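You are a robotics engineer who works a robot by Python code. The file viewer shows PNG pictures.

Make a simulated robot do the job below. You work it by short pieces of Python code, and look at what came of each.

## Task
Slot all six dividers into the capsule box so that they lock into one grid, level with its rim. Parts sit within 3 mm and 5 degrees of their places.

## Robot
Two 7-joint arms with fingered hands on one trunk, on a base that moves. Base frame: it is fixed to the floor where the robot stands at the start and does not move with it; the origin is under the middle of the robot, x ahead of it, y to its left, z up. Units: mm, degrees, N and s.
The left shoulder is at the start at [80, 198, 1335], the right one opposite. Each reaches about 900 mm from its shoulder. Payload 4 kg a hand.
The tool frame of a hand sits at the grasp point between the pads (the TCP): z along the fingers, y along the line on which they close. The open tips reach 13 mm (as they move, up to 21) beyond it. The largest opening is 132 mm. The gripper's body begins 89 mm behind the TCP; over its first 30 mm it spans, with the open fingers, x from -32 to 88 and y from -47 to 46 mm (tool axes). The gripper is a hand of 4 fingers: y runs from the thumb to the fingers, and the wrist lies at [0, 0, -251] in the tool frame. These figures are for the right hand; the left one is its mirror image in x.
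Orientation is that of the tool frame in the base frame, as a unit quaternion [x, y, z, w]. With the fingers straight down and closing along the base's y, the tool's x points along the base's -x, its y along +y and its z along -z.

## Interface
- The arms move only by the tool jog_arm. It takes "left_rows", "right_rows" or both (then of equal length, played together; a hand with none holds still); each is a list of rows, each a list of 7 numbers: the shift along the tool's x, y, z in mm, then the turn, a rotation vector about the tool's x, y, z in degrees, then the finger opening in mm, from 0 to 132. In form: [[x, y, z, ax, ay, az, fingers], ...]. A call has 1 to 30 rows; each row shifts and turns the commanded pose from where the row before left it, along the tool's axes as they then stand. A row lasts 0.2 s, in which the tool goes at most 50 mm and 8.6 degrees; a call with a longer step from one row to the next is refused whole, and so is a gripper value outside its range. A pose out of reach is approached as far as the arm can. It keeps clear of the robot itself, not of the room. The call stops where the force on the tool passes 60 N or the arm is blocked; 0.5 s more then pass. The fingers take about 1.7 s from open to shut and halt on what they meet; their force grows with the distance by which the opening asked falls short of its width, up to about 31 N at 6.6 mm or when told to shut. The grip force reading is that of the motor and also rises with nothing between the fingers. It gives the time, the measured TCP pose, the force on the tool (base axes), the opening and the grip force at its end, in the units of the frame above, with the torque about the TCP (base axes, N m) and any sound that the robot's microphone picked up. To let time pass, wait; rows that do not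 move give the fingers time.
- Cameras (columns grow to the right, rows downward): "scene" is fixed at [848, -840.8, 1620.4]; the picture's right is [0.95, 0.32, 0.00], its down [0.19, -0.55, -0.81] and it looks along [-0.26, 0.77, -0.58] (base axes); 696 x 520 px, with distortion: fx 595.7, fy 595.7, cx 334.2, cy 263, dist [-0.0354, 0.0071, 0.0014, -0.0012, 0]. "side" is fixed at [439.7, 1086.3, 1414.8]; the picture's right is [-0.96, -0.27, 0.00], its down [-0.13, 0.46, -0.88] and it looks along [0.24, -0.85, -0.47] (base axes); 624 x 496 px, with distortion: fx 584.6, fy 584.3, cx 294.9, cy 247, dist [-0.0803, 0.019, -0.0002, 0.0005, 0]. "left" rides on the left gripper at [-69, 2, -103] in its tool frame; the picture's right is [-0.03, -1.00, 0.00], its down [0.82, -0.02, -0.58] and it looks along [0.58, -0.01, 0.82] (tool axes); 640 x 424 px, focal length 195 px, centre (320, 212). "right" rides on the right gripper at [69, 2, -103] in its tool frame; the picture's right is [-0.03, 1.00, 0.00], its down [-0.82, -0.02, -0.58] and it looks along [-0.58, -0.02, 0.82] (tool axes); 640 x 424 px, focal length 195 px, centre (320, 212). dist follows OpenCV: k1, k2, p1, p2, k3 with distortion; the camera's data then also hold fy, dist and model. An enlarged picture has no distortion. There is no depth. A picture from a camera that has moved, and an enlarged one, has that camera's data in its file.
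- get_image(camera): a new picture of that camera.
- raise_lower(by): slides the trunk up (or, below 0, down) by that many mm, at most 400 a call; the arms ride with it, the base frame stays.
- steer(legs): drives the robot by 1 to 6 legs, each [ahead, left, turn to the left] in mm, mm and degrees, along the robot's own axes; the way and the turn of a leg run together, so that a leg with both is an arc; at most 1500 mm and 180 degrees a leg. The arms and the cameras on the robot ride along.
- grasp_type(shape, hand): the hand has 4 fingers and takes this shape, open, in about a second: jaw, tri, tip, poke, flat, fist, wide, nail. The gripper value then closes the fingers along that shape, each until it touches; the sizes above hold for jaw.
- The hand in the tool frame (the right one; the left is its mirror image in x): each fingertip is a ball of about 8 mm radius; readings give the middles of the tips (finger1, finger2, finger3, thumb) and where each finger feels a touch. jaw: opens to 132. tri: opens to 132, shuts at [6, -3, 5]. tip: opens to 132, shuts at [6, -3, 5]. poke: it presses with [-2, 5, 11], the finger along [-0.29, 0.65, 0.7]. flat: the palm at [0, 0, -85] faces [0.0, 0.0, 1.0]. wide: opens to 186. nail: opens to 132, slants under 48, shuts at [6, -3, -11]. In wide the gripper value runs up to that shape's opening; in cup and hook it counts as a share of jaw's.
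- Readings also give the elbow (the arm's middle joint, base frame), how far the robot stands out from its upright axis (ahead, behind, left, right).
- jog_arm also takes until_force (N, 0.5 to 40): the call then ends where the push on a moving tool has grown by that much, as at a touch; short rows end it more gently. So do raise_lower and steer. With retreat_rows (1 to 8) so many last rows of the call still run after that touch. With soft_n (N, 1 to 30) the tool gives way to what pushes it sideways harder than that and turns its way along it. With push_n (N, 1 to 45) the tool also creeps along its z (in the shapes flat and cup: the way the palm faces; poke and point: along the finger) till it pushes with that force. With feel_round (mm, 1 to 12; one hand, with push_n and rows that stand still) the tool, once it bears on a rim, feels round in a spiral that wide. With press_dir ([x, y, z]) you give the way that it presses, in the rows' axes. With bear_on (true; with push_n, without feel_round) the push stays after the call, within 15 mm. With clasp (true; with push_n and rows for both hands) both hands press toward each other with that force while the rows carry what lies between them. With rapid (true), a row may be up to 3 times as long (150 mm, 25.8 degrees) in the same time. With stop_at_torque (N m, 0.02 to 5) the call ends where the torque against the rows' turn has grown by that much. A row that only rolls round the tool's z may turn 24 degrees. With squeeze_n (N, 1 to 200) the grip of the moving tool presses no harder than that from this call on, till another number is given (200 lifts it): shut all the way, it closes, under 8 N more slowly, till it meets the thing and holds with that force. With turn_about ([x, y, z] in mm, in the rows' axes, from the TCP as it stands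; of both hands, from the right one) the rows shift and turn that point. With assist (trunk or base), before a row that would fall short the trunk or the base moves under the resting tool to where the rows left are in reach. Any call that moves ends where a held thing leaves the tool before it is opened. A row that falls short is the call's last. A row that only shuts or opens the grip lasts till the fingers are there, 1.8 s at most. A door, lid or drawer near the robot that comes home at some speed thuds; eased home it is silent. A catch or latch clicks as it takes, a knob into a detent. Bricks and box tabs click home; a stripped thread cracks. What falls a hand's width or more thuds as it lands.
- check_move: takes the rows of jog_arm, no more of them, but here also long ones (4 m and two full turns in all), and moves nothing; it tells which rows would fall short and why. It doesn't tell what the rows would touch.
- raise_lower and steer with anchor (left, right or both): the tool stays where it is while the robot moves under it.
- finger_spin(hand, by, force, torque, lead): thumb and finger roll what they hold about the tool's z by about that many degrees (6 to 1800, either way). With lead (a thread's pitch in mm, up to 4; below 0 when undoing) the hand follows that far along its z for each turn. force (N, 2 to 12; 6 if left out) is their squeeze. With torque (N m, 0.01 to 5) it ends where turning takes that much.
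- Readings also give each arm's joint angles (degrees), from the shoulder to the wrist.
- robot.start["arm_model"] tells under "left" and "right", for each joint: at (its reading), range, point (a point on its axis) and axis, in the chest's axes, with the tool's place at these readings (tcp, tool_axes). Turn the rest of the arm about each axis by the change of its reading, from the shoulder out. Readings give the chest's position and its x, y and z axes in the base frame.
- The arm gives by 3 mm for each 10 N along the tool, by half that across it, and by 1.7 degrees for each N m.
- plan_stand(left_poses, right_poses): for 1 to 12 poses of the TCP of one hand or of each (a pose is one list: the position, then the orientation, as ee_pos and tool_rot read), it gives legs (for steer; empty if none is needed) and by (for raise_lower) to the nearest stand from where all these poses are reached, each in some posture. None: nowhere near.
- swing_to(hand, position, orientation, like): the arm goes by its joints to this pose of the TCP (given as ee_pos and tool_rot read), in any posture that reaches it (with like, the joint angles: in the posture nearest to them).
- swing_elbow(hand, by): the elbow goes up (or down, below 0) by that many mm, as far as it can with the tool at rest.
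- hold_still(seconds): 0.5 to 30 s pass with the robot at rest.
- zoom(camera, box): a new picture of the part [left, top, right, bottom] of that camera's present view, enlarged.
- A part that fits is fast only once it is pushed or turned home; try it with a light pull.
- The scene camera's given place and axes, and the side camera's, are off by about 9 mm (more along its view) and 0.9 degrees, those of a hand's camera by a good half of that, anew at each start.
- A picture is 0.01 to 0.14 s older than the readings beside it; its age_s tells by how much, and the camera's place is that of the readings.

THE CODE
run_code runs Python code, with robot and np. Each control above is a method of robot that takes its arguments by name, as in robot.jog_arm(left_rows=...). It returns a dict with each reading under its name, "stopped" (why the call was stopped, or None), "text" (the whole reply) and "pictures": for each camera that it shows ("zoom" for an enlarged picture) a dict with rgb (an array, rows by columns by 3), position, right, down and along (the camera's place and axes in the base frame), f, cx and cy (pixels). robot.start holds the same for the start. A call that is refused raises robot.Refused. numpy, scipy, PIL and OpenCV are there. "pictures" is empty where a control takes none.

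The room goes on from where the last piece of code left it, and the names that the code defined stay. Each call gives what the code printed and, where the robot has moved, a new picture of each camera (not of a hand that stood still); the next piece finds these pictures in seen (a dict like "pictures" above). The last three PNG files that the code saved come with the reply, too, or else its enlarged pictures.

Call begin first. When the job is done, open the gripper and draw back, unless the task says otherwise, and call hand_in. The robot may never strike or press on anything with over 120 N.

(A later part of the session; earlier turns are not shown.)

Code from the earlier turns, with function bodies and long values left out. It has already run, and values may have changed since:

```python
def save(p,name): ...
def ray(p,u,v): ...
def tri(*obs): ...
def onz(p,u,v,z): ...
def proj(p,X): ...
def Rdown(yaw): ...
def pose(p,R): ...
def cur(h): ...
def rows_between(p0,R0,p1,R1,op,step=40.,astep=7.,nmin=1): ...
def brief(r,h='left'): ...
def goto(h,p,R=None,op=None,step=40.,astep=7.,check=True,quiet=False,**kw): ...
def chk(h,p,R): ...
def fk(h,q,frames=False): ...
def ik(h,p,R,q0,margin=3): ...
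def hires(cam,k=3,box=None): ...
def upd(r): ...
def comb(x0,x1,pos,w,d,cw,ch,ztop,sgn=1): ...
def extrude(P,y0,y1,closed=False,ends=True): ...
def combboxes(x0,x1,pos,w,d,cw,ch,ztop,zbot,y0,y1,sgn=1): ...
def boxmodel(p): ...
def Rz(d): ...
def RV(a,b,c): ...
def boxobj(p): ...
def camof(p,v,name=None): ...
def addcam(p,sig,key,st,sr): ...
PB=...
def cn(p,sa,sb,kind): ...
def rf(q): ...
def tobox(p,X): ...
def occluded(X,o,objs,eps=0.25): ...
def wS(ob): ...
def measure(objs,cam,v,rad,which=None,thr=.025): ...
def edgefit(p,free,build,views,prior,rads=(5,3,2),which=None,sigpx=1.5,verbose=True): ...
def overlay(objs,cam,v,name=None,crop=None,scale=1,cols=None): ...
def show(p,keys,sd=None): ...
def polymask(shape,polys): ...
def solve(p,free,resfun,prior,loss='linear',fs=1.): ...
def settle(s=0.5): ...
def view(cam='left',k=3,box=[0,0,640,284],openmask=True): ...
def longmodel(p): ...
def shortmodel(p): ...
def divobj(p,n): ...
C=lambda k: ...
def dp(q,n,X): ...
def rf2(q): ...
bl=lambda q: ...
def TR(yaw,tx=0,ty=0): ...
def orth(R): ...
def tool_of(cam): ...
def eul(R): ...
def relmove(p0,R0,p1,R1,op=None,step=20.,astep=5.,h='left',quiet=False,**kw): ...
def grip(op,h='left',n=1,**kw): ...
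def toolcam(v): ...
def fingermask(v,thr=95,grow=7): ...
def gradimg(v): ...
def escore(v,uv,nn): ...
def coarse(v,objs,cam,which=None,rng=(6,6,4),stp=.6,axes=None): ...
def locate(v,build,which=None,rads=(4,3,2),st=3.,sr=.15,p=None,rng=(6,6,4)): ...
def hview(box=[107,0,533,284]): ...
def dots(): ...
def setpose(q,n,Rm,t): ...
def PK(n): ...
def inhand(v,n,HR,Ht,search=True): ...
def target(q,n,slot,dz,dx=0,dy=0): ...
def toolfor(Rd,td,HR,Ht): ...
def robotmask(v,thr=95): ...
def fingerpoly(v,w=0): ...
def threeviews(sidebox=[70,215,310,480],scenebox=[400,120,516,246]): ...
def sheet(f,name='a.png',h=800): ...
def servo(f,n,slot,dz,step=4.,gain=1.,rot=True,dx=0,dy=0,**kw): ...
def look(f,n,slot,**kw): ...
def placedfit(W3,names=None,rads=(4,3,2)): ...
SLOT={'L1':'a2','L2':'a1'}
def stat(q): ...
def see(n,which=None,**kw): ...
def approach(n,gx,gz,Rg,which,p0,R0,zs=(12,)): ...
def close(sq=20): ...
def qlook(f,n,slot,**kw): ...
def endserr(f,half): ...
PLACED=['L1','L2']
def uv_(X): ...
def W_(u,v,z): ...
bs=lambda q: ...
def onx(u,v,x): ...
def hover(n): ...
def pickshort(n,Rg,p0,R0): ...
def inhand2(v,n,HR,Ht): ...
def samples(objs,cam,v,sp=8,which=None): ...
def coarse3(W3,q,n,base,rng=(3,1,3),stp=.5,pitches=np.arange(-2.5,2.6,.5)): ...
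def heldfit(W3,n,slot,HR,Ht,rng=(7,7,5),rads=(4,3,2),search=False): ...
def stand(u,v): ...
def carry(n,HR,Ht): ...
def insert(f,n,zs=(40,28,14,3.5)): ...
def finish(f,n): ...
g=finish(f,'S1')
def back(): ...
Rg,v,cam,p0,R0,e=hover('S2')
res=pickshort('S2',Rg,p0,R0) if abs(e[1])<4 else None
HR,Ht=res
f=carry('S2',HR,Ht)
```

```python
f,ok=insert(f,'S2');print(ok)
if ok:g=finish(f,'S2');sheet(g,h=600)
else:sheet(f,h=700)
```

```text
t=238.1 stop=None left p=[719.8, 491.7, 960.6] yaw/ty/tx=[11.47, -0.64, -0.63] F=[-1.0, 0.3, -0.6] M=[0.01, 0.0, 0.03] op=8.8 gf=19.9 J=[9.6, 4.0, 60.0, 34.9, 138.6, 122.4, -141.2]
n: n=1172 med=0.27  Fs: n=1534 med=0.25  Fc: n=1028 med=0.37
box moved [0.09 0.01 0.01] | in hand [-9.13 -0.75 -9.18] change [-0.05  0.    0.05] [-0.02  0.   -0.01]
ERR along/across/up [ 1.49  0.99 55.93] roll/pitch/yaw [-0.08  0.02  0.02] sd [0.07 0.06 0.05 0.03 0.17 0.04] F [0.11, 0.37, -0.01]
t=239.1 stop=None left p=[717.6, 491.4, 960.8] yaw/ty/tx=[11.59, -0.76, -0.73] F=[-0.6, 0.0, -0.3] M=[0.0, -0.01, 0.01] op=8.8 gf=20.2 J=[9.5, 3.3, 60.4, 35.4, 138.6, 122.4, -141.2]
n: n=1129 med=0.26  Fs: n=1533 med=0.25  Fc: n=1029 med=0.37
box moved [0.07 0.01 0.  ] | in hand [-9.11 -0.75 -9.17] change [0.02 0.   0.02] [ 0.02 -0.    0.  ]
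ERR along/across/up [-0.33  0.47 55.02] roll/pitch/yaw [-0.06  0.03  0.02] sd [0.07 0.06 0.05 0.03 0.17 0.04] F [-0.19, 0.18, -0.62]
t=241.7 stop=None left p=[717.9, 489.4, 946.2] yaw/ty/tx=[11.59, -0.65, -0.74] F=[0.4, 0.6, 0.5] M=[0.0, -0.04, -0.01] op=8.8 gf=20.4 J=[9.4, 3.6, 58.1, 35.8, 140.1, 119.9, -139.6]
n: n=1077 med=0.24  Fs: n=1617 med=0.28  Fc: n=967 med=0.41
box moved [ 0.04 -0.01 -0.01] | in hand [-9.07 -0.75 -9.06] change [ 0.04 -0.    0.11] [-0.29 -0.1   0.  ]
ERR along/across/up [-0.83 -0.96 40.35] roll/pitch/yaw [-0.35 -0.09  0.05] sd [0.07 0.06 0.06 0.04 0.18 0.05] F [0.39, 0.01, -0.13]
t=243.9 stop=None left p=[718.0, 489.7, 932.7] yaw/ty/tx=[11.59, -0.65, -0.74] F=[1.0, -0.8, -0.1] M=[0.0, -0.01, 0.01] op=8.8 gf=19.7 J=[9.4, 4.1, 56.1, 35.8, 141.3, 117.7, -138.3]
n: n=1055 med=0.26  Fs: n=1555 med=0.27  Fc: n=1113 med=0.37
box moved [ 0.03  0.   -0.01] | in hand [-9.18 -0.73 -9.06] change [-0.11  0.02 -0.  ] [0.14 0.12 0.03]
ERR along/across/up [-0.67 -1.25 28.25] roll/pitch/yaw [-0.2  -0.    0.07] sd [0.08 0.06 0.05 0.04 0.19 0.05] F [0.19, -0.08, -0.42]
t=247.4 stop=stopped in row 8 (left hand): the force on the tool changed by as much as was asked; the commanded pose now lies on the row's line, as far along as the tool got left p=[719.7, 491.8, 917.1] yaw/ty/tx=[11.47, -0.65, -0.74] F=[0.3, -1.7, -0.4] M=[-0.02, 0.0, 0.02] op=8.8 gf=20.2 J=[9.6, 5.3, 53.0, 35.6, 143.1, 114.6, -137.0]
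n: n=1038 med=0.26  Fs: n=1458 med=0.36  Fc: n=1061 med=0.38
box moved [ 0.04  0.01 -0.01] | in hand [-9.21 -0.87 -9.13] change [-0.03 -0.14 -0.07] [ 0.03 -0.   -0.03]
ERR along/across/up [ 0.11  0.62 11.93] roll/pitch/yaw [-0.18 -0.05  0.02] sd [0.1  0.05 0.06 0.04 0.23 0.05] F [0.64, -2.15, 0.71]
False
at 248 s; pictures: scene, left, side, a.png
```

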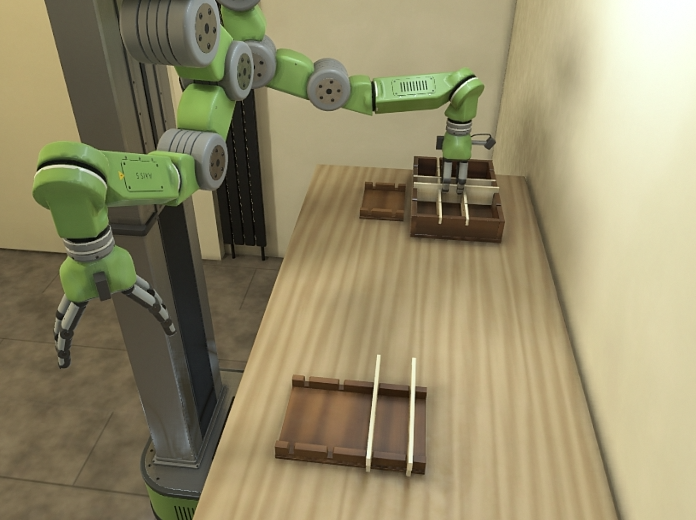

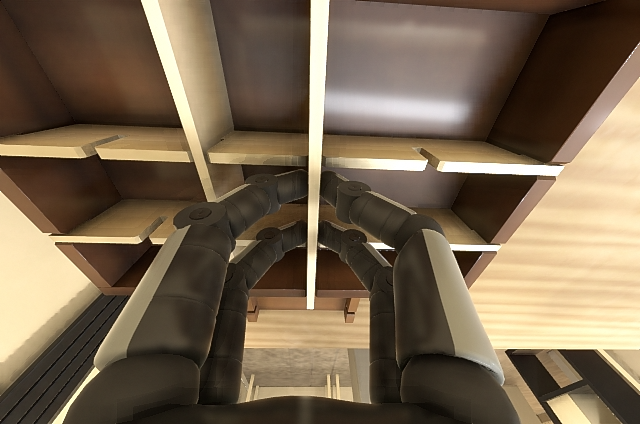

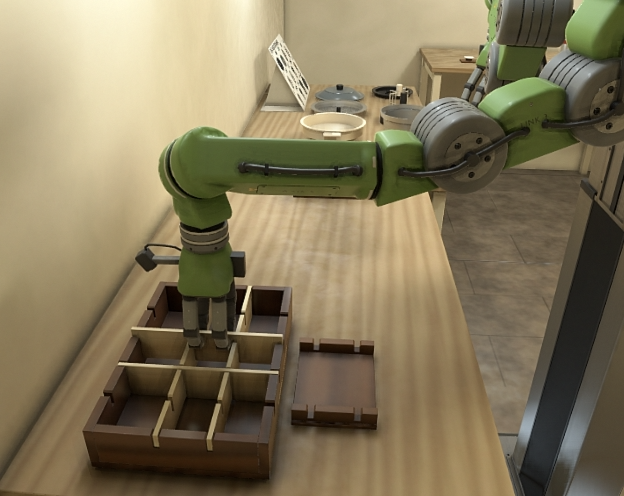

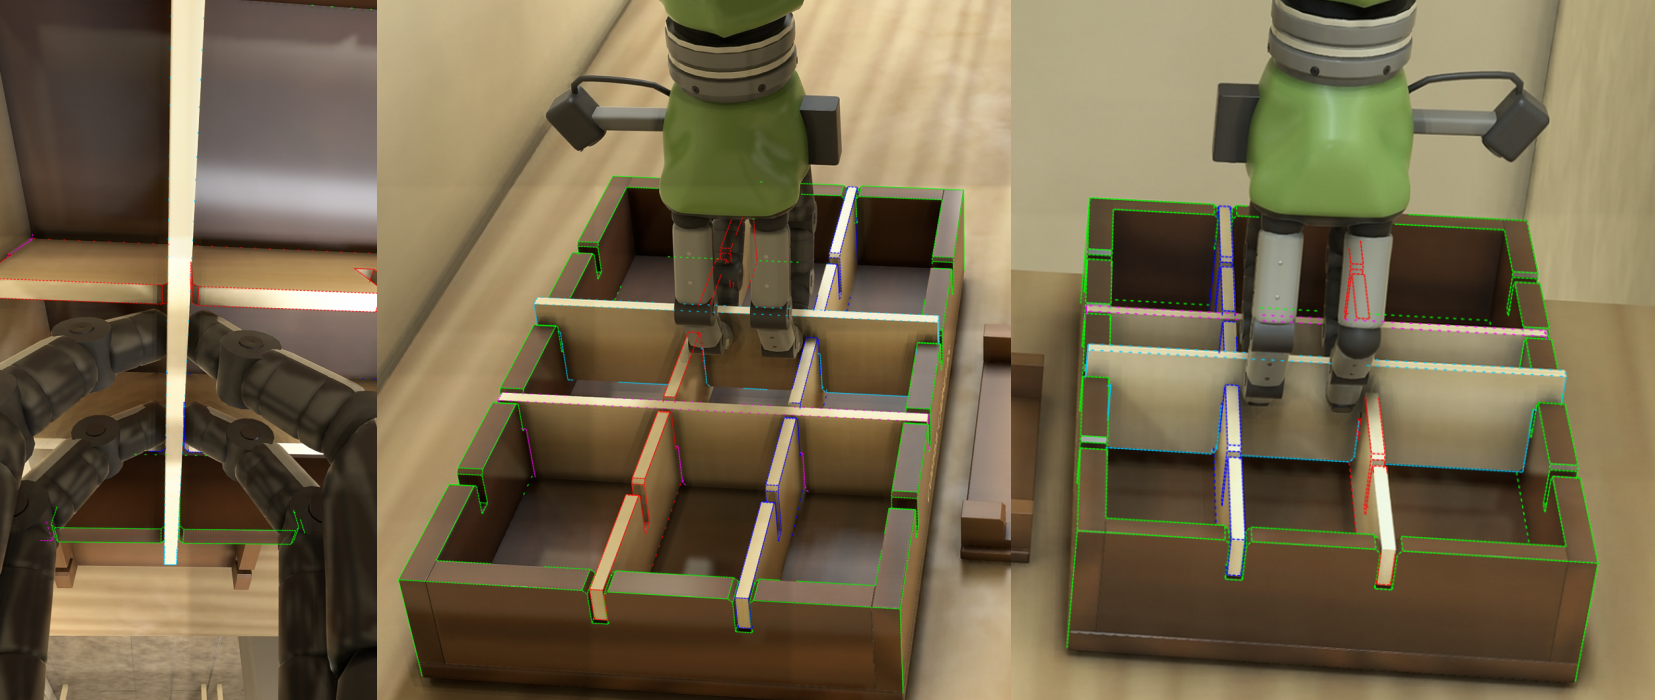

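```python
r=servo(f,'S2','b2',3,step=1.5,gain=1,dy=-.3,rot=False,until_force=5);f=qlook(f,'S2','b2')
if f['e'][2]<5.5:g=finish(f,'S2');sheet(g,h=600)
else:sheet(f,h=700)
```

```text
t=249.4 stop=None left p=[718.1, 492.8, 906.9] yaw/ty/tx=[11.59, -0.64, -0.63] F=[1.2, 0.2, -0.7] M=[0.01, -0.02, -0.02] op=8.8 gf=19.9 J=[9.5, 5.9, 51.5, 35.4, 143.9, 113.0, -136.0]
n: n=1039 med=0.28  Fs: n=1512 med=0.40  Fc: n=1033 med=0.42
box moved [ 0.    0.01 -0.03] | in hand [-9.25 -0.8  -9.13] change [-0.03  0.08 -0.  ] [0.19 0.05 0.06]
ERR along/across/up [0.34 0.38 3.5 ] roll/pitch/yaw [ 0.02 -0.03  0.12] sd [0.12 0.05 0.06 0.04 0.22 0.05] F [0.36, 0.21, -0.65]
t=251.3 stop=None left p=[720.0, 491.6, 903.8] yaw/ty/tx=[11.47, -0.65, -0.74] F=[-1.2, 0.0, 0.8] M=[0.01, 0.02, -0.03] op=8.8 gf=20.0 J=[9.5, 6.3, 50.7, 35.3, 144.3, 112.2, -135.7]
n: n=1005 med=0.30  Fs: n=1453 med=0.38  Fc: n=993 med=0.43
box moved [ 0.    0.01 -0.03] | in hand [-9.17 -0.8  -9.08] change [ 0.08 -0.01  0.05] [ 0.05 -0.02 -0.14]
ERR along/across/up [ 0.46  0.34 -0.3 ] roll/pitch/yaw [ 0.03 -0.03 -0.06] sd [0.14 0.05 0.06 0.04 0.66 0.05] F [-2.16, -0.72, 0.78]
t=253.4 stop=None left p=[720.4, 491.6, 903.5] yaw/ty/tx=[11.59, -0.65, -0.74] F=[-0.1, 1.0, -0.1] M=[-0.04, -0.02, 0.0] op=22.2 gf=0.0 J=[9.5, 6.2, 50.7, 35.3, 144.3, 112.2, -135.6]
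[[-18.3, 19.0, 5.4], [18.4, 19.3, 5.3], [17.8, -18.1, 4.7], [-17.5, -18.2, 5.1]]
t=254.9 stop=None left p=[719.1, 491.6, 928.0] yaw/ty/tx=[11.59, -0.76, -0.73] F=[-0.1, -0.6, 0.1] M=[-0.02, -0.01, -0.01] op=22.9 gf=0.0 J=[9.5, 4.6, 54.8, 35.9, 141.9, 116.6, -137.9]
t=255.9 stop=None left p=[719.6, 491.4, 999.4] yaw/ty/tx=[11.47, -0.76, -0.73] F=[-0.1, 0.1, -0.4] M=[0.02, -0.01, 0.02] op=32.8 gf=0.1 J=[9.4, 3.2, 65.9, 34.4, 134.4, 129.3, -145.2]
n: n=1429 med=0.31
coarse [-1.8 -0.   0.2] 0.056 n_x=-0.05, n_rx=0.10, n_y=-1.18, n_ry=-0.02, n_z=-0.46, n_rz=0.10
n: n=1457 med=0.22  Fs: n=1564 med=0.21  Fc: n=1154 med=0.38
box moved [ 0.05  0.04 -0.02]
L1 along/across/up [ 0.25 -0.06 -0.05] roll/pitch/yaw [-0.09  0.02  0.06]
L2 along/across/up [ 0.19 -0.09 -0.04] roll/pitch/yaw [-0.05 -0.    0.06]
S1 along/across/up [-0.36  0.53 -0.27] roll/pitch/yaw [ 0.12 -0.04  0.03]
S2 along/across/up [ 0.25  0.1  -0.31] roll/pitch/yaw [-0.81 -0.03 -0.06]
at 256 s; pictures: scene, left, side, a.png
```

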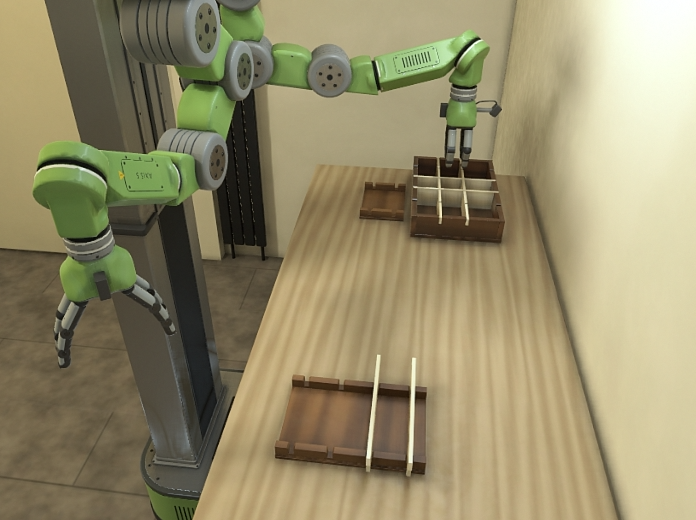

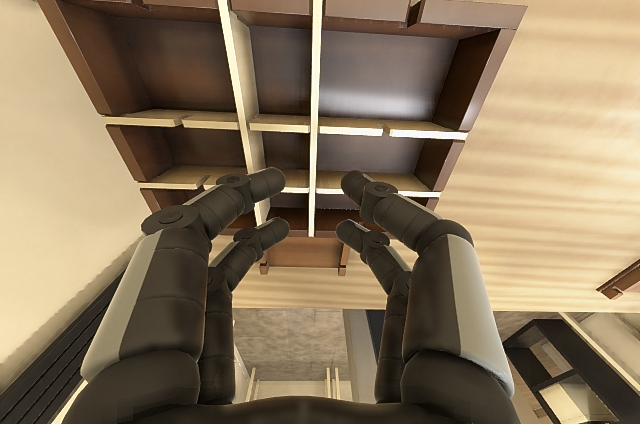

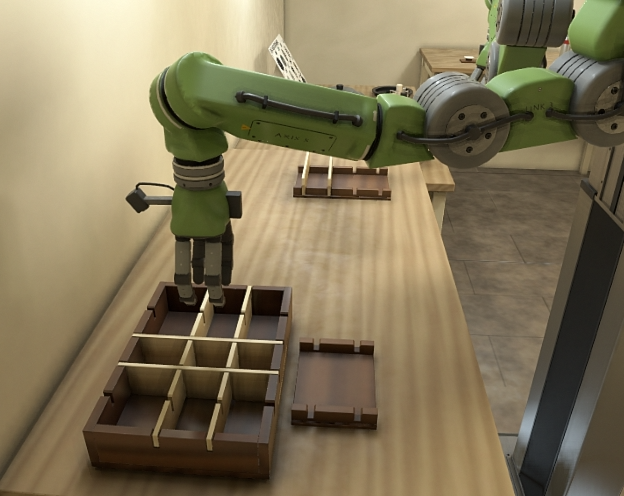

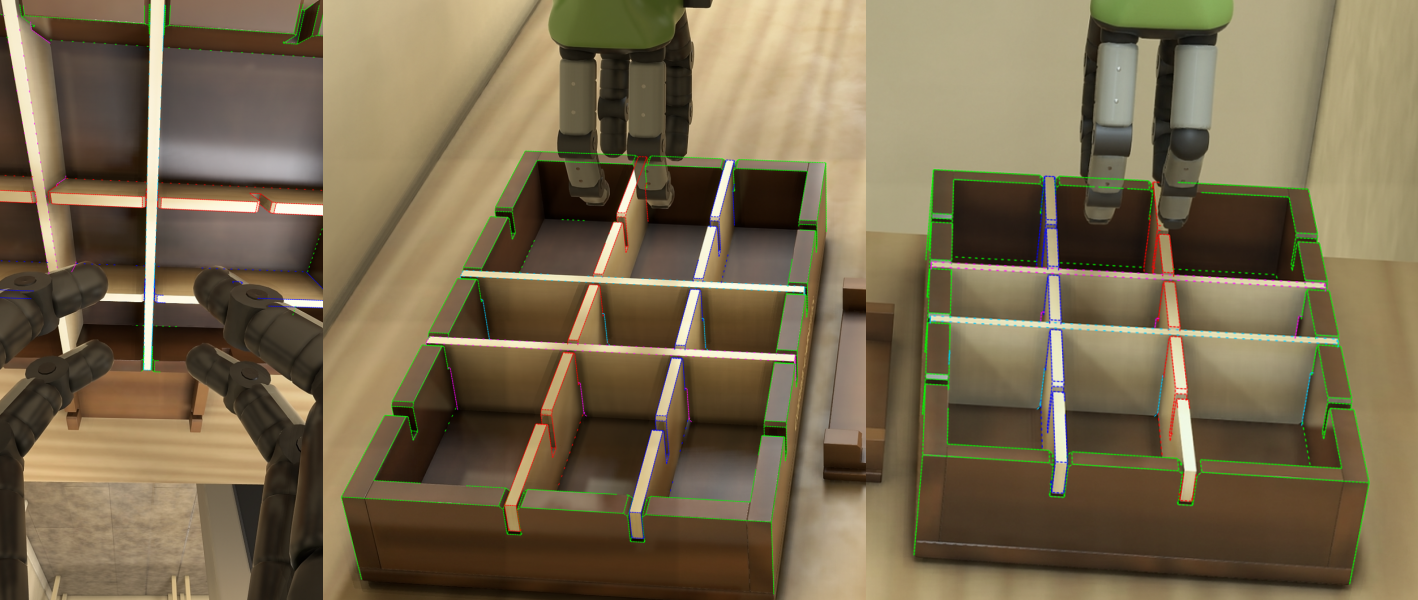

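```python
back()
Rg,v,cam,p0,R0,e=hover('S3')
res=pickshort('S3',Rg,p0,R0) if abs(e[1])<5 else None
print(res is not None)
```

```text
drive None [270.3, -142.7, 11.0]
t=267.3 stop=None left p=[708.3, -232.3, 999.2] yaw/ty/tx=[99.65, 0.26, 0.22] F=[-0.3, -0.8, -0.1] M=[-0.02, -0.04, 0.0] op=32.8 gf=0.2 J=[-48.5, 14.0, 39.9, 56.5, 123.5, 143.4, -9.4]
t=269.3 stop=None left p=[706.8, -227.0, 959.6] yaw/ty/tx=[99.98, -0.03, -0.32] F=[0.0, 0.4, -0.2] M=[0.01, -0.01, -0.02] op=32.8 gf=0.0 J=[-47.8, 14.2, 32.5, 60.5, 129.0, 136.2, -4.3]
n: n=252 med=0.29
coarse [ 0.6  1.2 -1.6] 0.059 n_x=-0.98, n_rx=-0.00, n_y=1.40, n_ry=0.03, n_z=-0.57, n_rz=0.03
tool in divider frame [-11.18  -1.23  47.53] [100.14  -0.13   0.31] div yaw 99.89 vision-reading [-0.46  0.31 -0.04]
t=271.0 stop=None left p=[709.3, -228.1, 924.6] yaw/ty/tx=[101.28, -0.07, 0.09] F=[0.5, 0.3, -0.6] M=[0.04, 0.01, 0.0] op=32.8 gf=0.1 J=[-47.9, 16.6, 26.3, 59.5, 134.0, 128.3, 2.3]
n: n=329 med=0.43
coarse [ 1.8  0.6 -0.4] 0.058 n_x=-1.34, n_rx=0.03, n_y=0.43, n_ry=-0.20, n_z=-0.25, n_rz=-0.22
tool in divider frame [-9.55  1.09 14.51] [101.31  -0.18  -0.03] div yaw 99.89 vision-reading [-0.41  0.09  1.74]
t=273.1 stop=None left p=[707.0, -228.2, 903.5] yaw/ty/tx=[101.29, -0.45, 0.37] F=[0.6, -0.4, 0.0] M=[0.02, -0.03, 0.01] op=32.8 gf=0.1 J=[-48.2, 17.4, 23.0, 58.8, 136.9, 122.9, 5.8]
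n: n=198 med=0.26
coarse [ 1.8 -0.  -1.6] 0.051 n_x=-1.47, n_rx=-0.00, n_y=1.17, n_ry=0.07, n_z=-0.40, n_rz=-0.05
tool in divider frame [-9.27  0.54 -8.16] [101.33   0.49  -0.21] div yaw 99.89 vision-reading [1.48 0.02 0.16]
t=274.9 stop=None left p=[706.9, -228.2, 903.6] yaw/ty/tx=[101.29, -0.45, 0.37] F=[-0.2, -0.1, 0.8] M=[-0.02, -0.02, 0.01] op=10.8 gf=0.0 J=[-48.2, 17.3, 23.1, 58.9, 136.9, 122.9, 5.8]
[[-17.2, 8.5, 2.8], [18.6, 9.8, 4.3], [18.7, -10.8, 4.8], [-17.9, -11.1, 4.9]]
t=276.9 stop=None left p=[707.0, -228.2, 903.6] yaw/ty/tx=[101.29, -0.45, 0.37] F=[0.2, 0.4, 0.0] M=[0.01, 0.01, 0.03] op=10.7 gf=20.3 J=[-48.2, 17.3, 23.1, 58.9, 136.9, 122.9, 5.8]
[[-17.2, 6.9, 3.5], [17.9, 8.3, 2.3], [17.9, -8.1, 3.2], [-17.6, -9.1, 2.9]] [[-18.3, 2.2, 2.6], [18.9, 2.8, 2.8], [18.0, -3.1, 2.8], [-17.1, -3.9, 2.7]] [-0.14, -0.1, -0.03]
t=278.9 stop=None left p=[707.7, -227.0, 927.7] yaw/ty/tx=[101.29, -0.45, 0.37] F=[0.3, -0.1, -1.1] M=[-0.03, 0.03, -0.02] op=10.7 gf=20.1 J=[-48.2, 15.6, 27.1, 60.4, 133.2, 128.9, 2.1]
t=280.1 stop=None left p=[709.5, -228.4, 1000.3] yaw/ty/tx=[101.28, -0.4, 0.12] F=[-0.7, 0.2, -0.2] M=[0.01, 0.01, 0.01] op=10.8 gf=19.9 J=[-48.2, 14.1, 39.2, 58.5, 121.5, 145.2, -9.7]
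none: n=87 med=0.46
in hand t [ 9.22  0.7  -8.2 ] -> [ 9.36 -0.35 -8.35] rot change [-0.07  0.02 -0.12]
True
at 281 s; pictures: scene, right, left, side, a.png
```

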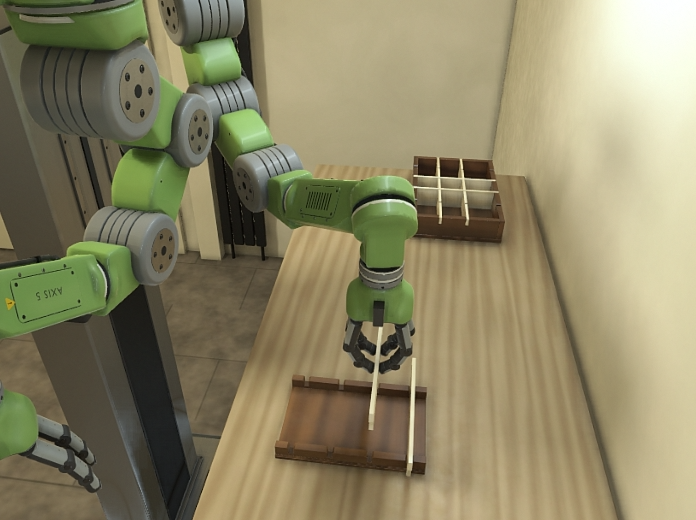

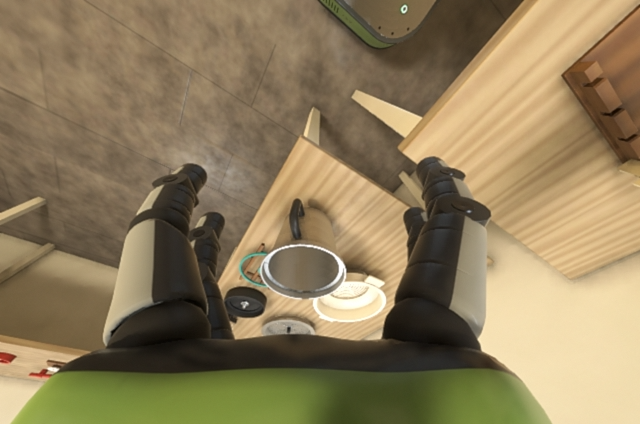

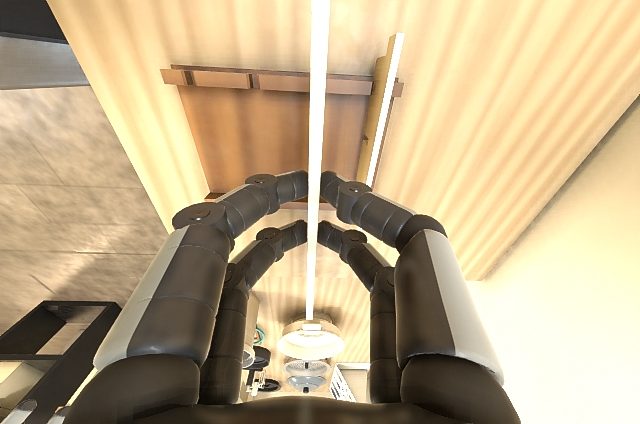

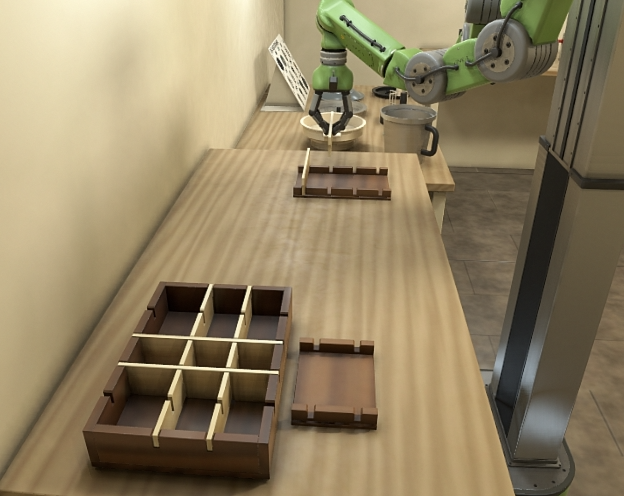

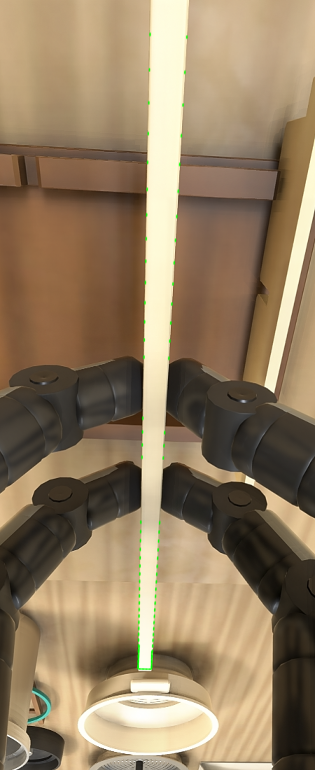

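```python
HR,Ht=res
f=carry('S3',HR,Ht);sheet(f,h=700)
```

```text
[ 698.02  606.64 1000.71] [191.78   0.59  -0.19]
t=283.7 stop=None left p=[752.0, -2.6, 1002.7] yaw/ty/tx=[99.98, -0.01, -0.16] F=[-0.3, 0.4, -0.3] M=[0.03, 0.0, -0.01] op=10.8 gf=20.2 J=[-20.2, -2.6, 55.4, 60.5, 119.0, 149.3, -42.1]
t=288.4 stop=None left p=[760.6, 88.9, 1003.2] yaw/ty/tx=[-168.3, 0.4, 0.53] F=[0.1, 0.4, 1.1] M=[0.02, 0.02, 0.01] op=10.8 gf=20.3 J=[-8.9, 2.7, 44.0, 67.0, 116.5, 151.3, 36.5]
drive None [223.1, 131.0, 10.8]
t=294.7 stop=None left p=[699.0, 604.7, 998.7] yaw/ty/tx=[-168.64, 0.5, 0.41] F=[0.6, 0.5, -0.2] M=[0.0, 0.01, 0.0] op=10.8 gf=19.6 J=[20.2, 17.9, 35.2, 55.0, 126.6, 138.5, 17.4]
t=297.1 stop=None left p=[697.3, 606.2, 976.0] yaw/ty/tx=[-167.94, -0.05, 0.58] F=[0.4, -0.5, -1.4] M=[0.0, 0.0, 0.02] op=10.8 gf=19.8 J=[20.5, 18.6, 30.5, 57.3, 129.3, 134.7, 20.3]
n: n=1138 med=0.20
coarse [-2.2  1.4 -0.8] 0.05 n_x=-1.49, n_rx=-0.01, n_y=1.58, n_ry=-0.01, n_z=0.43, n_rz=0.02
search 0.16 0.0 [0. 0. 1.]
n: n=1222 med=0.21  Fs: n=1380 med=0.26  Fc: n=1313 med=0.39
box moved [-0.01 -0.02 -0.01] | in hand [ 9.38 -0.36 -9.53] change [ 0.02 -0.01 -1.18] [0.15 0.11 0.09]
ERR along/across/up [ 0.15 -0.44 69.42] roll/pitch/yaw [ 0.06 -0.12  0.23] sd [0.07 0.06 0.05 0.03 0.12 0.04]
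at 298 s; pictures: scene, right, left, side, a.png
```

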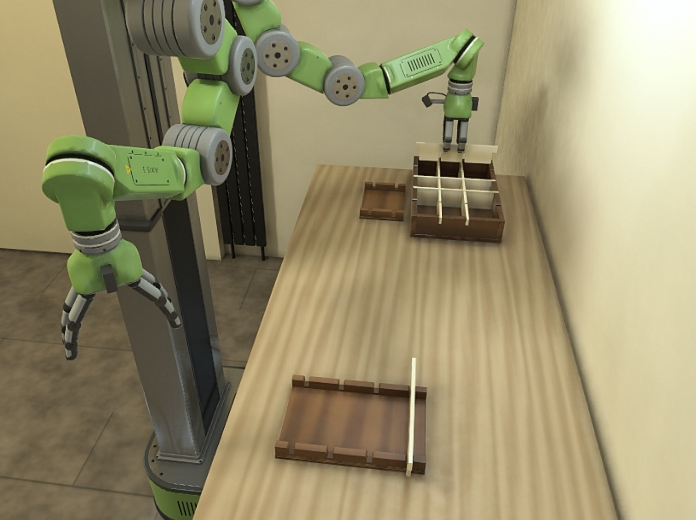

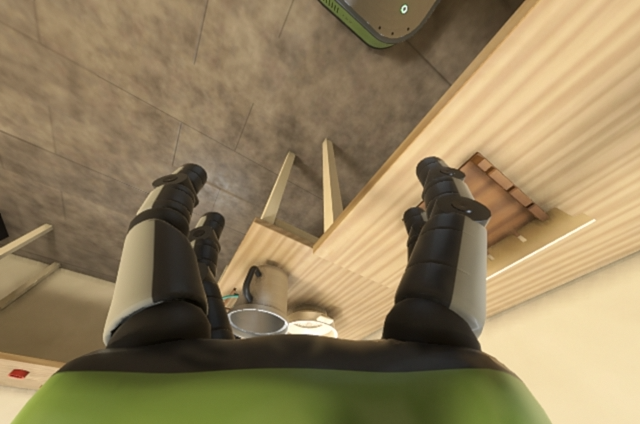

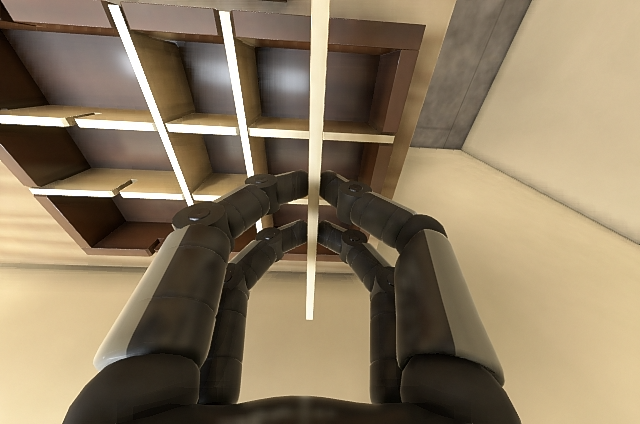

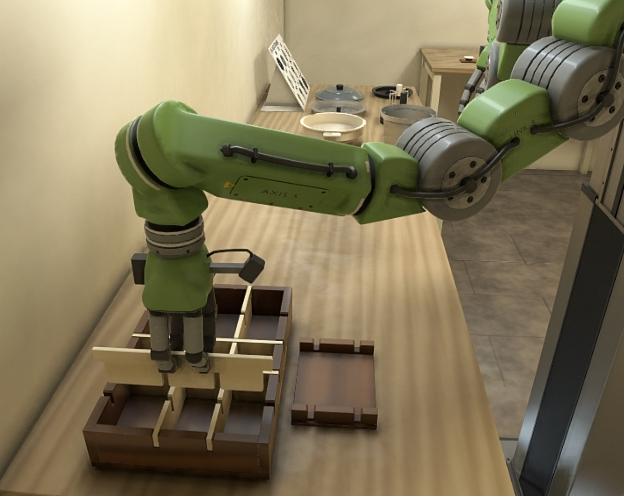

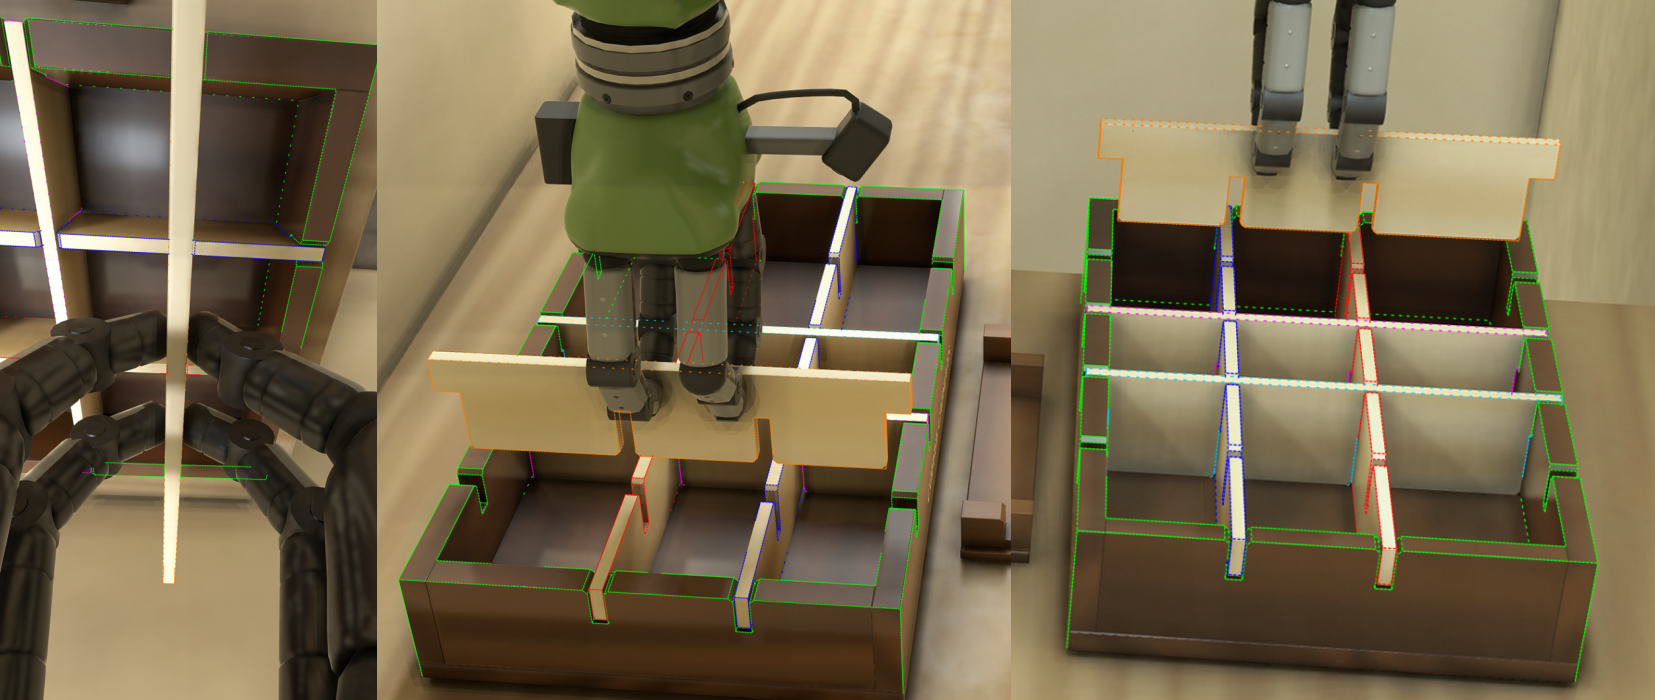

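```python
f,ok=insert(f,'S3');print(ok)
if ok:g=finish(f,'S3');sheet(g,h=600)
else:sheet(f,h=700)
```

```text
t=298.9 stop=None left p=[698.1, 606.9, 962.5] yaw/ty/tx=[-167.94, 0.06, 0.57] F=[0.0, 0.4, -1.0] M=[0.0, 0.03, 0.02] op=10.8 gf=20.2 J=[20.5, 19.1, 28.3, 57.3, 131.3, 131.8, 22.3]
n: n=1198 med=0.23  Fs: n=1337 med=0.27  Fc: n=1288 med=0.38
box moved [-0.02 -0.01 -0.01] | in hand [ 9.33 -0.31 -9.55] change [-0.06  0.05 -0.02] [ 0.11 -0.15 -0.13]
ERR along/across/up [ 0.6  -0.63 57.14] roll/pitch/yaw [ 0.19 -0.27  0.1 ] sd [0.07 0.05 0.05 0.03 0.12 0.04] F [-0.06, 0.11, -0.83]
t=301.2 stop=None left p=[695.8, 608.1, 942.8] yaw/ty/tx=[-167.94, 0.06, 0.57] F=[-0.1, 0.3, -0.8] M=[0.0, 0.0, 0.01] op=10.8 gf=20.3 J=[20.7, 19.5, 25.6, 57.2, 134.0, 127.7, 24.8]
n: n=1138 med=0.25  Fs: n=1381 med=0.27  Fc: n=1228 med=0.37
box moved [-0.02 -0.02 -0.02] | in hand [ 9.3  -0.32 -9.54] change [-0.03 -0.01  0.  ] [-0.09 -0.03 -0.01]
ERR along/across/up [-1.25  0.45 38.72] roll/pitch/yaw [ 0.12 -0.31  0.11] sd [0.07 0.05 0.05 0.03 0.12 0.04] F [0.1, 0.14, -0.54]
t=303.2 stop=None left p=[697.3, 606.8, 933.1] yaw/ty/tx=[-167.94, 0.05, 0.46] F=[-0.5, 0.1, -0.4] M=[0.02, -0.02, 0.0] op=10.8 gf=20.1 J=[20.6, 20.2, 23.9, 56.7, 135.5, 125.2, 26.5]
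n: n=1135 med=0.27  Fs: n=1308 med=0.28  Fc: n=1215 med=0.36
box moved [-0.03 -0.01 -0.01] | in hand [ 9.26 -0.32 -9.45] change [-0.03  0.    0.09] [0.46 0.   0.  ]
ERR along/across/up [ 0.07 -0.07 28.63] roll/pitch/yaw [ 0.59 -0.31  0.1 ] sd [0.08 0.05 0.06 0.03 0.26 0.04] F [-0.13, 0.1, -0.42]
t=306.1 stop=stopped in row 8 (left hand): the force on the tool changed by as much as was asked; the commanded pose now lies on the row's line, as far along as the tool got left p=[698.5, 608.0, 920.4] yaw/ty/tx=[-167.94, 0.06, 0.57] F=[-3.6, -1.2, 1.1] M=[0.01, -0.03, -0.01] op=10.9 gf=20.2 J=[20.6, 21.3, 21.6, 55.7, 137.5, 121.8, 28.6]
n: n=1155 med=0.35  Fs: n=1308 med=0.35  Fc: n=1145 med=0.35
box moved [-0.05 -0.04  0.01] | in hand [ 9.22 -0.29 -9.57] change [-0.04  0.03 -0.11] [-0.35  0.03  0.06]
ERR along/across/up [ 0.6   0.26 15.63] roll/pitch/yaw [ 0.21 -0.29  0.17] sd [0.09 0.05 0.06 0.04 0.19 0.05] F [-3.89, -0.98, 0.59]
False
at 307 s; pictures: scene, left, side, a.png
```

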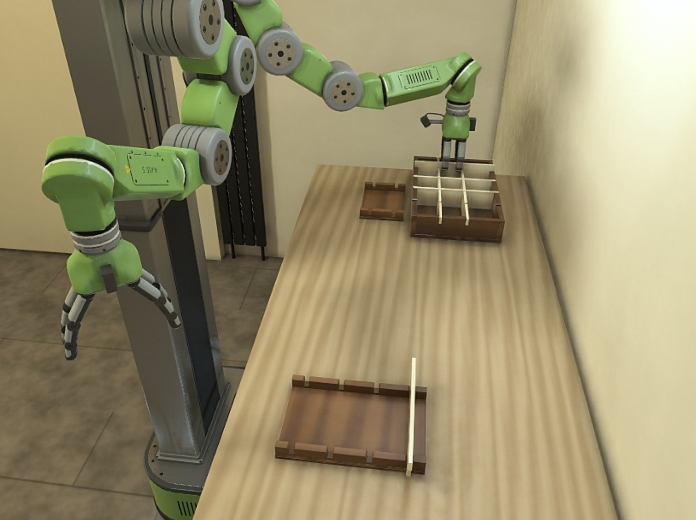

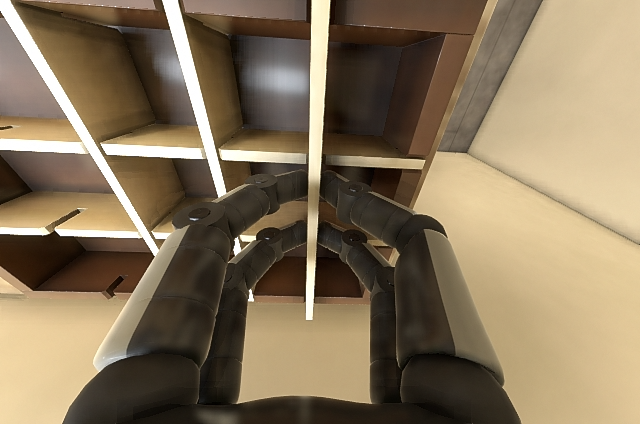

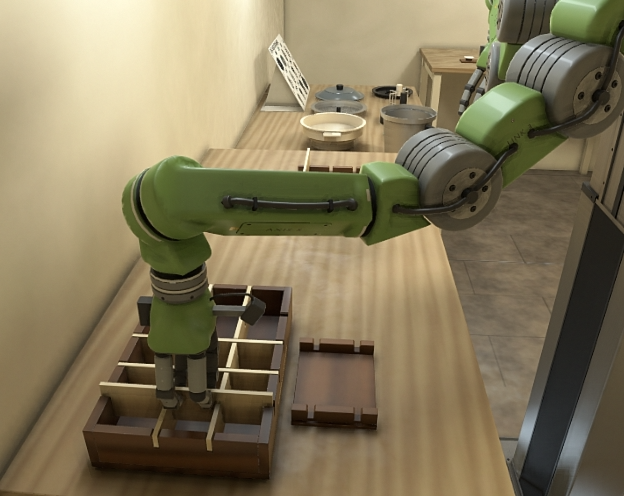

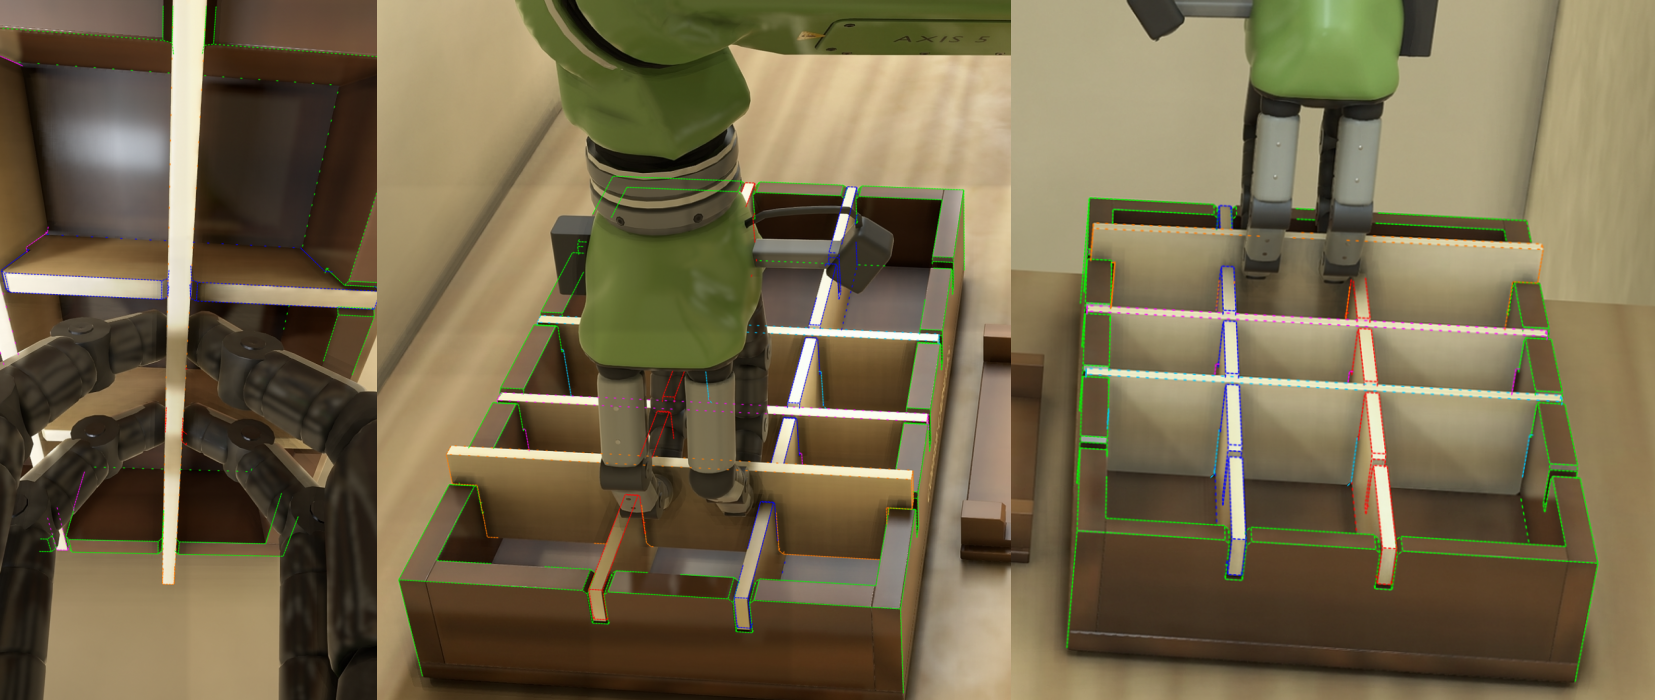

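```python
r=servo(f,'S3','b4',3.5,step=1.5,gain=1,dx=-.8,rot=False,until_force=6);f=qlook(f,'S3','b4')
if f['e'][2]<5.5:g=finish(f,'S3');sheet(g,h=600)
else:sheet(f,h=700)
```

```text
t=308.8 stop=None left p=[696.1, 607.0, 909.0] yaw/ty/tx=[-167.94, 0.06, 0.57] F=[1.0, -0.6, 0.6] M=[0.03, 0.0, 0.0] op=10.9 gf=20.2 J=[20.6, 21.3, 20.3, 55.5, 138.8, 119.6, 29.8]
n: n=1207 med=0.33  Fs: n=1291 med=0.29  Fc: n=1142 med=0.36
box moved [-0.05  0.   -0.01] | in hand [ 9.28 -0.35 -9.52] change [ 0.06 -0.05  0.04] [ 0.11 -0.1  -0.04]
ERR along/across/up [-0.44 -0.09  4.63] roll/pitch/yaw [ 0.34 -0.39  0.12] sd [0.13 0.05 0.06 0.04 0.58 0.05] F [-0.13, -0.29, -0.41]
t=311.4 stop=stopped in row 6 (left hand): the force on the tool changed by as much as was asked; the commanded pose now lies on the row's line, as far along as the tool got left p=[696.3, 606.3, 904.0] yaw/ty/tx=[-167.94, 0.06, 0.57] F=[-0.2, 0.1, 0.2] M=[-0.01, 0.06, 0.03] op=10.9 gf=20.2 J=[20.6, 21.6, 19.6, 55.2, 139.4, 118.5, 30.4]
n: n=1174 med=0.32  Fs: n=1346 med=0.38  Fc: n=1138 med=0.40
box moved [ 0.11  0.09 -0.06] | in hand [ 9.03 -0.38 -9.42] change [-0.24 -0.04  0.1 ] [ 0.03  0.26 -0.01]
ERR along/across/up [-0.76 -0.24 -0.24] roll/pitch/yaw [ 0.38 -0.04  0.11] sd [0.14 0.05 0.06 0.04 0.51 0.05] F [0.43, 0.28, -0.07]
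t=313.4 stop=None left p=[696.3, 606.3, 904.0] yaw/ty/tx=[-167.94, 0.06, 0.57] F=[-0.7, 0.2, -0.4] M=[-0.02, -0.01, -0.02] op=20.7 gf=0.0 J=[20.6, 21.6, 19.6, 55.2, 139.5, 118.4, 30.5]
[[-17.3, 18.5, 4.8], [17.4, 18.0, 4.6], [17.9, -17.6, 5.6], [-18.0, -17.9, 5.1]]
t=315.1 stop=None left p=[694.7, 607.2, 927.7] yaw/ty/tx=[-167.94, -0.05, 0.58] F=[0.9, 0.3, 0.9] M=[-0.01, -0.01, 0.03] op=21.8 gf=0.1 J=[20.6, 20.0, 23.2, 56.9, 136.2, 124.1, 27.1]
t=316.3 stop=None left p=[699.5, 606.6, 996.6] yaw/ty/tx=[-167.94, -0.05, 0.58] F=[-0.9, -0.4, -0.3] M=[0.01, 0.02, 0.02] op=32.2 gf=0.2 J=[20.5, 18.8, 32.9, 58.5, 124.2, 141.8, 15.2]
n: n=1311 med=0.34
coarse [-1.8  1.2 -0.4] 0.056 n_x=-1.80, n_rx=0.11, n_y=1.82, n_ry=0.01, n_z=0.61, n_rz=0.04
n: n=1319 med=0.20  Fs: n=1518 med=0.23  Fc: n=1223 med=0.33
box moved [ 0.   -0.02 -0.02]
L1 along/across/up [ 0.15  0.03 -0.26] roll/pitch/yaw [-0.2   0.03  0.1 ]
L2 along/across/up [ 0.04 -0.01 -0.21] roll/pitch/yaw [-0.06  0.01  0.11]
S1 along/across/up [-0.24  0.56 -0.28] roll/pitch/yaw [-0.   -0.05  0.04]
S2 along/across/up [ 0.38  0.22 -0.3 ] roll/pitch/yaw [ 0.19 -0.05 -0.04]
S3 along/across/up [-0.5  -0.04 -0.31] roll/pitch/yaw [-0.57 -0.04  0.09]
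at 317 s; pictures: scene, left, side, a.png
```

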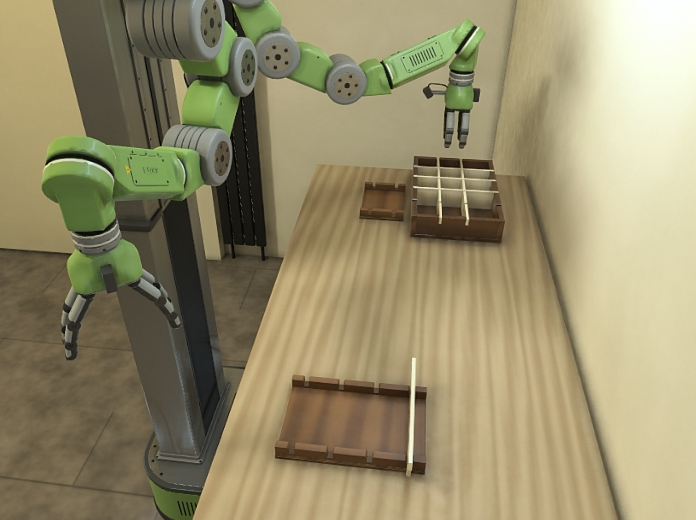

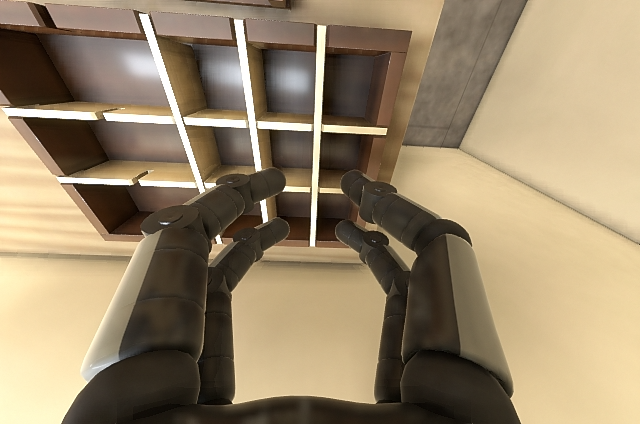

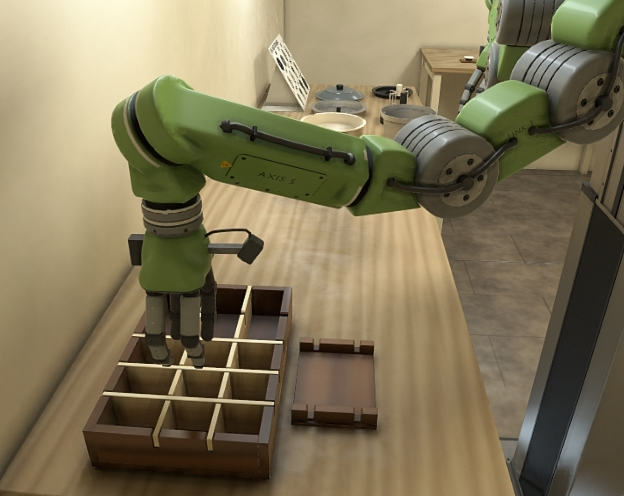

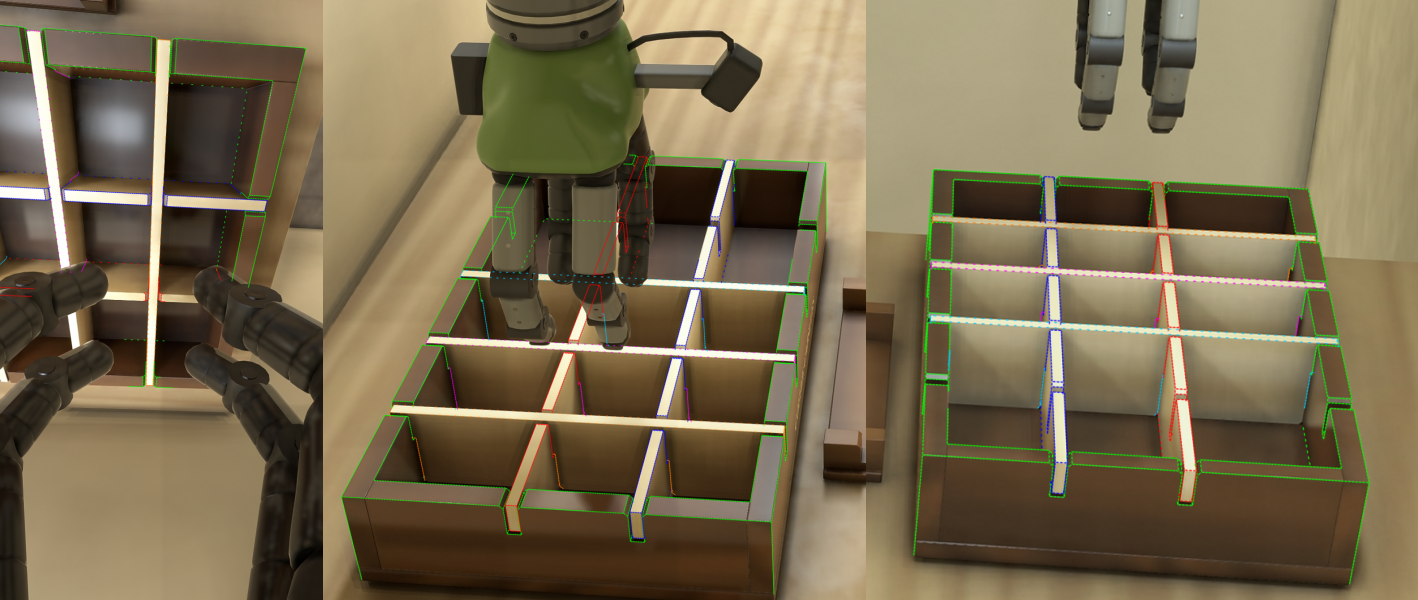

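```python
def see(n,which=None,**kw):
    v=hview();cam=locate(v,stat,which=which,st=.8,sr=.08,rng=(4,4,1.2));p0,R0=tool_of(cam);o=divobj(PB,n)
    e=(p0-o['t'])@o['R'];print('tool in divider frame',e,eul(R0),'div yaw',round(PB[n+'yaw']%180,2),'vision-reading',p0-v['tcp'])
    return v,cam,p0,R0,e
back()
Rg,v,cam,p0,R0,e=hover('S4')
overlay(stat(PB),cam,v,'a.png',crop=(300,0,950,852),scale=.9);
```

```text
drive None [275.7, -154.1, 10.9]
t=327.7 stop=None left p=[771.9, -237.0, 998.0] yaw/ty/tx=[99.82, 0.34, 0.13] F=[0.0, 1.4, 0.1] M=[0.04, 0.03, -0.01] op=32.2 gf=0.1 J=[-43.4, 26.7, 30.8, 48.1, 130.0, 134.5, -7.6]
t=329.4 stop=None left p=[768.5, -235.6, 960.2] yaw/ty/tx=[99.73, -0.16, 0.01] F=[-0.1, 0.5, -0.4] M=[0.02, -0.05, -0.01] op=32.2 gf=0.1 J=[-43.5, 26.5, 24.8, 51.1, 134.3, 127.9, -3.2]
n: n=99 med=0.15
coarse [ 0.8  0.8 -0.6] 0.06 n_x=-0.88, n_rx=-0.01, n_y=0.12, n_ry=-0.01, n_z=0.04, n_rz=-0.03
tool in divider frame [-8.09  3.04 48.  ] [99.82  0.19  0.19] div yaw 99.87 vision-reading [-1.64 -0.06 -0.71]
at 330 s; pictures: scene, right, left, side, a.png
```

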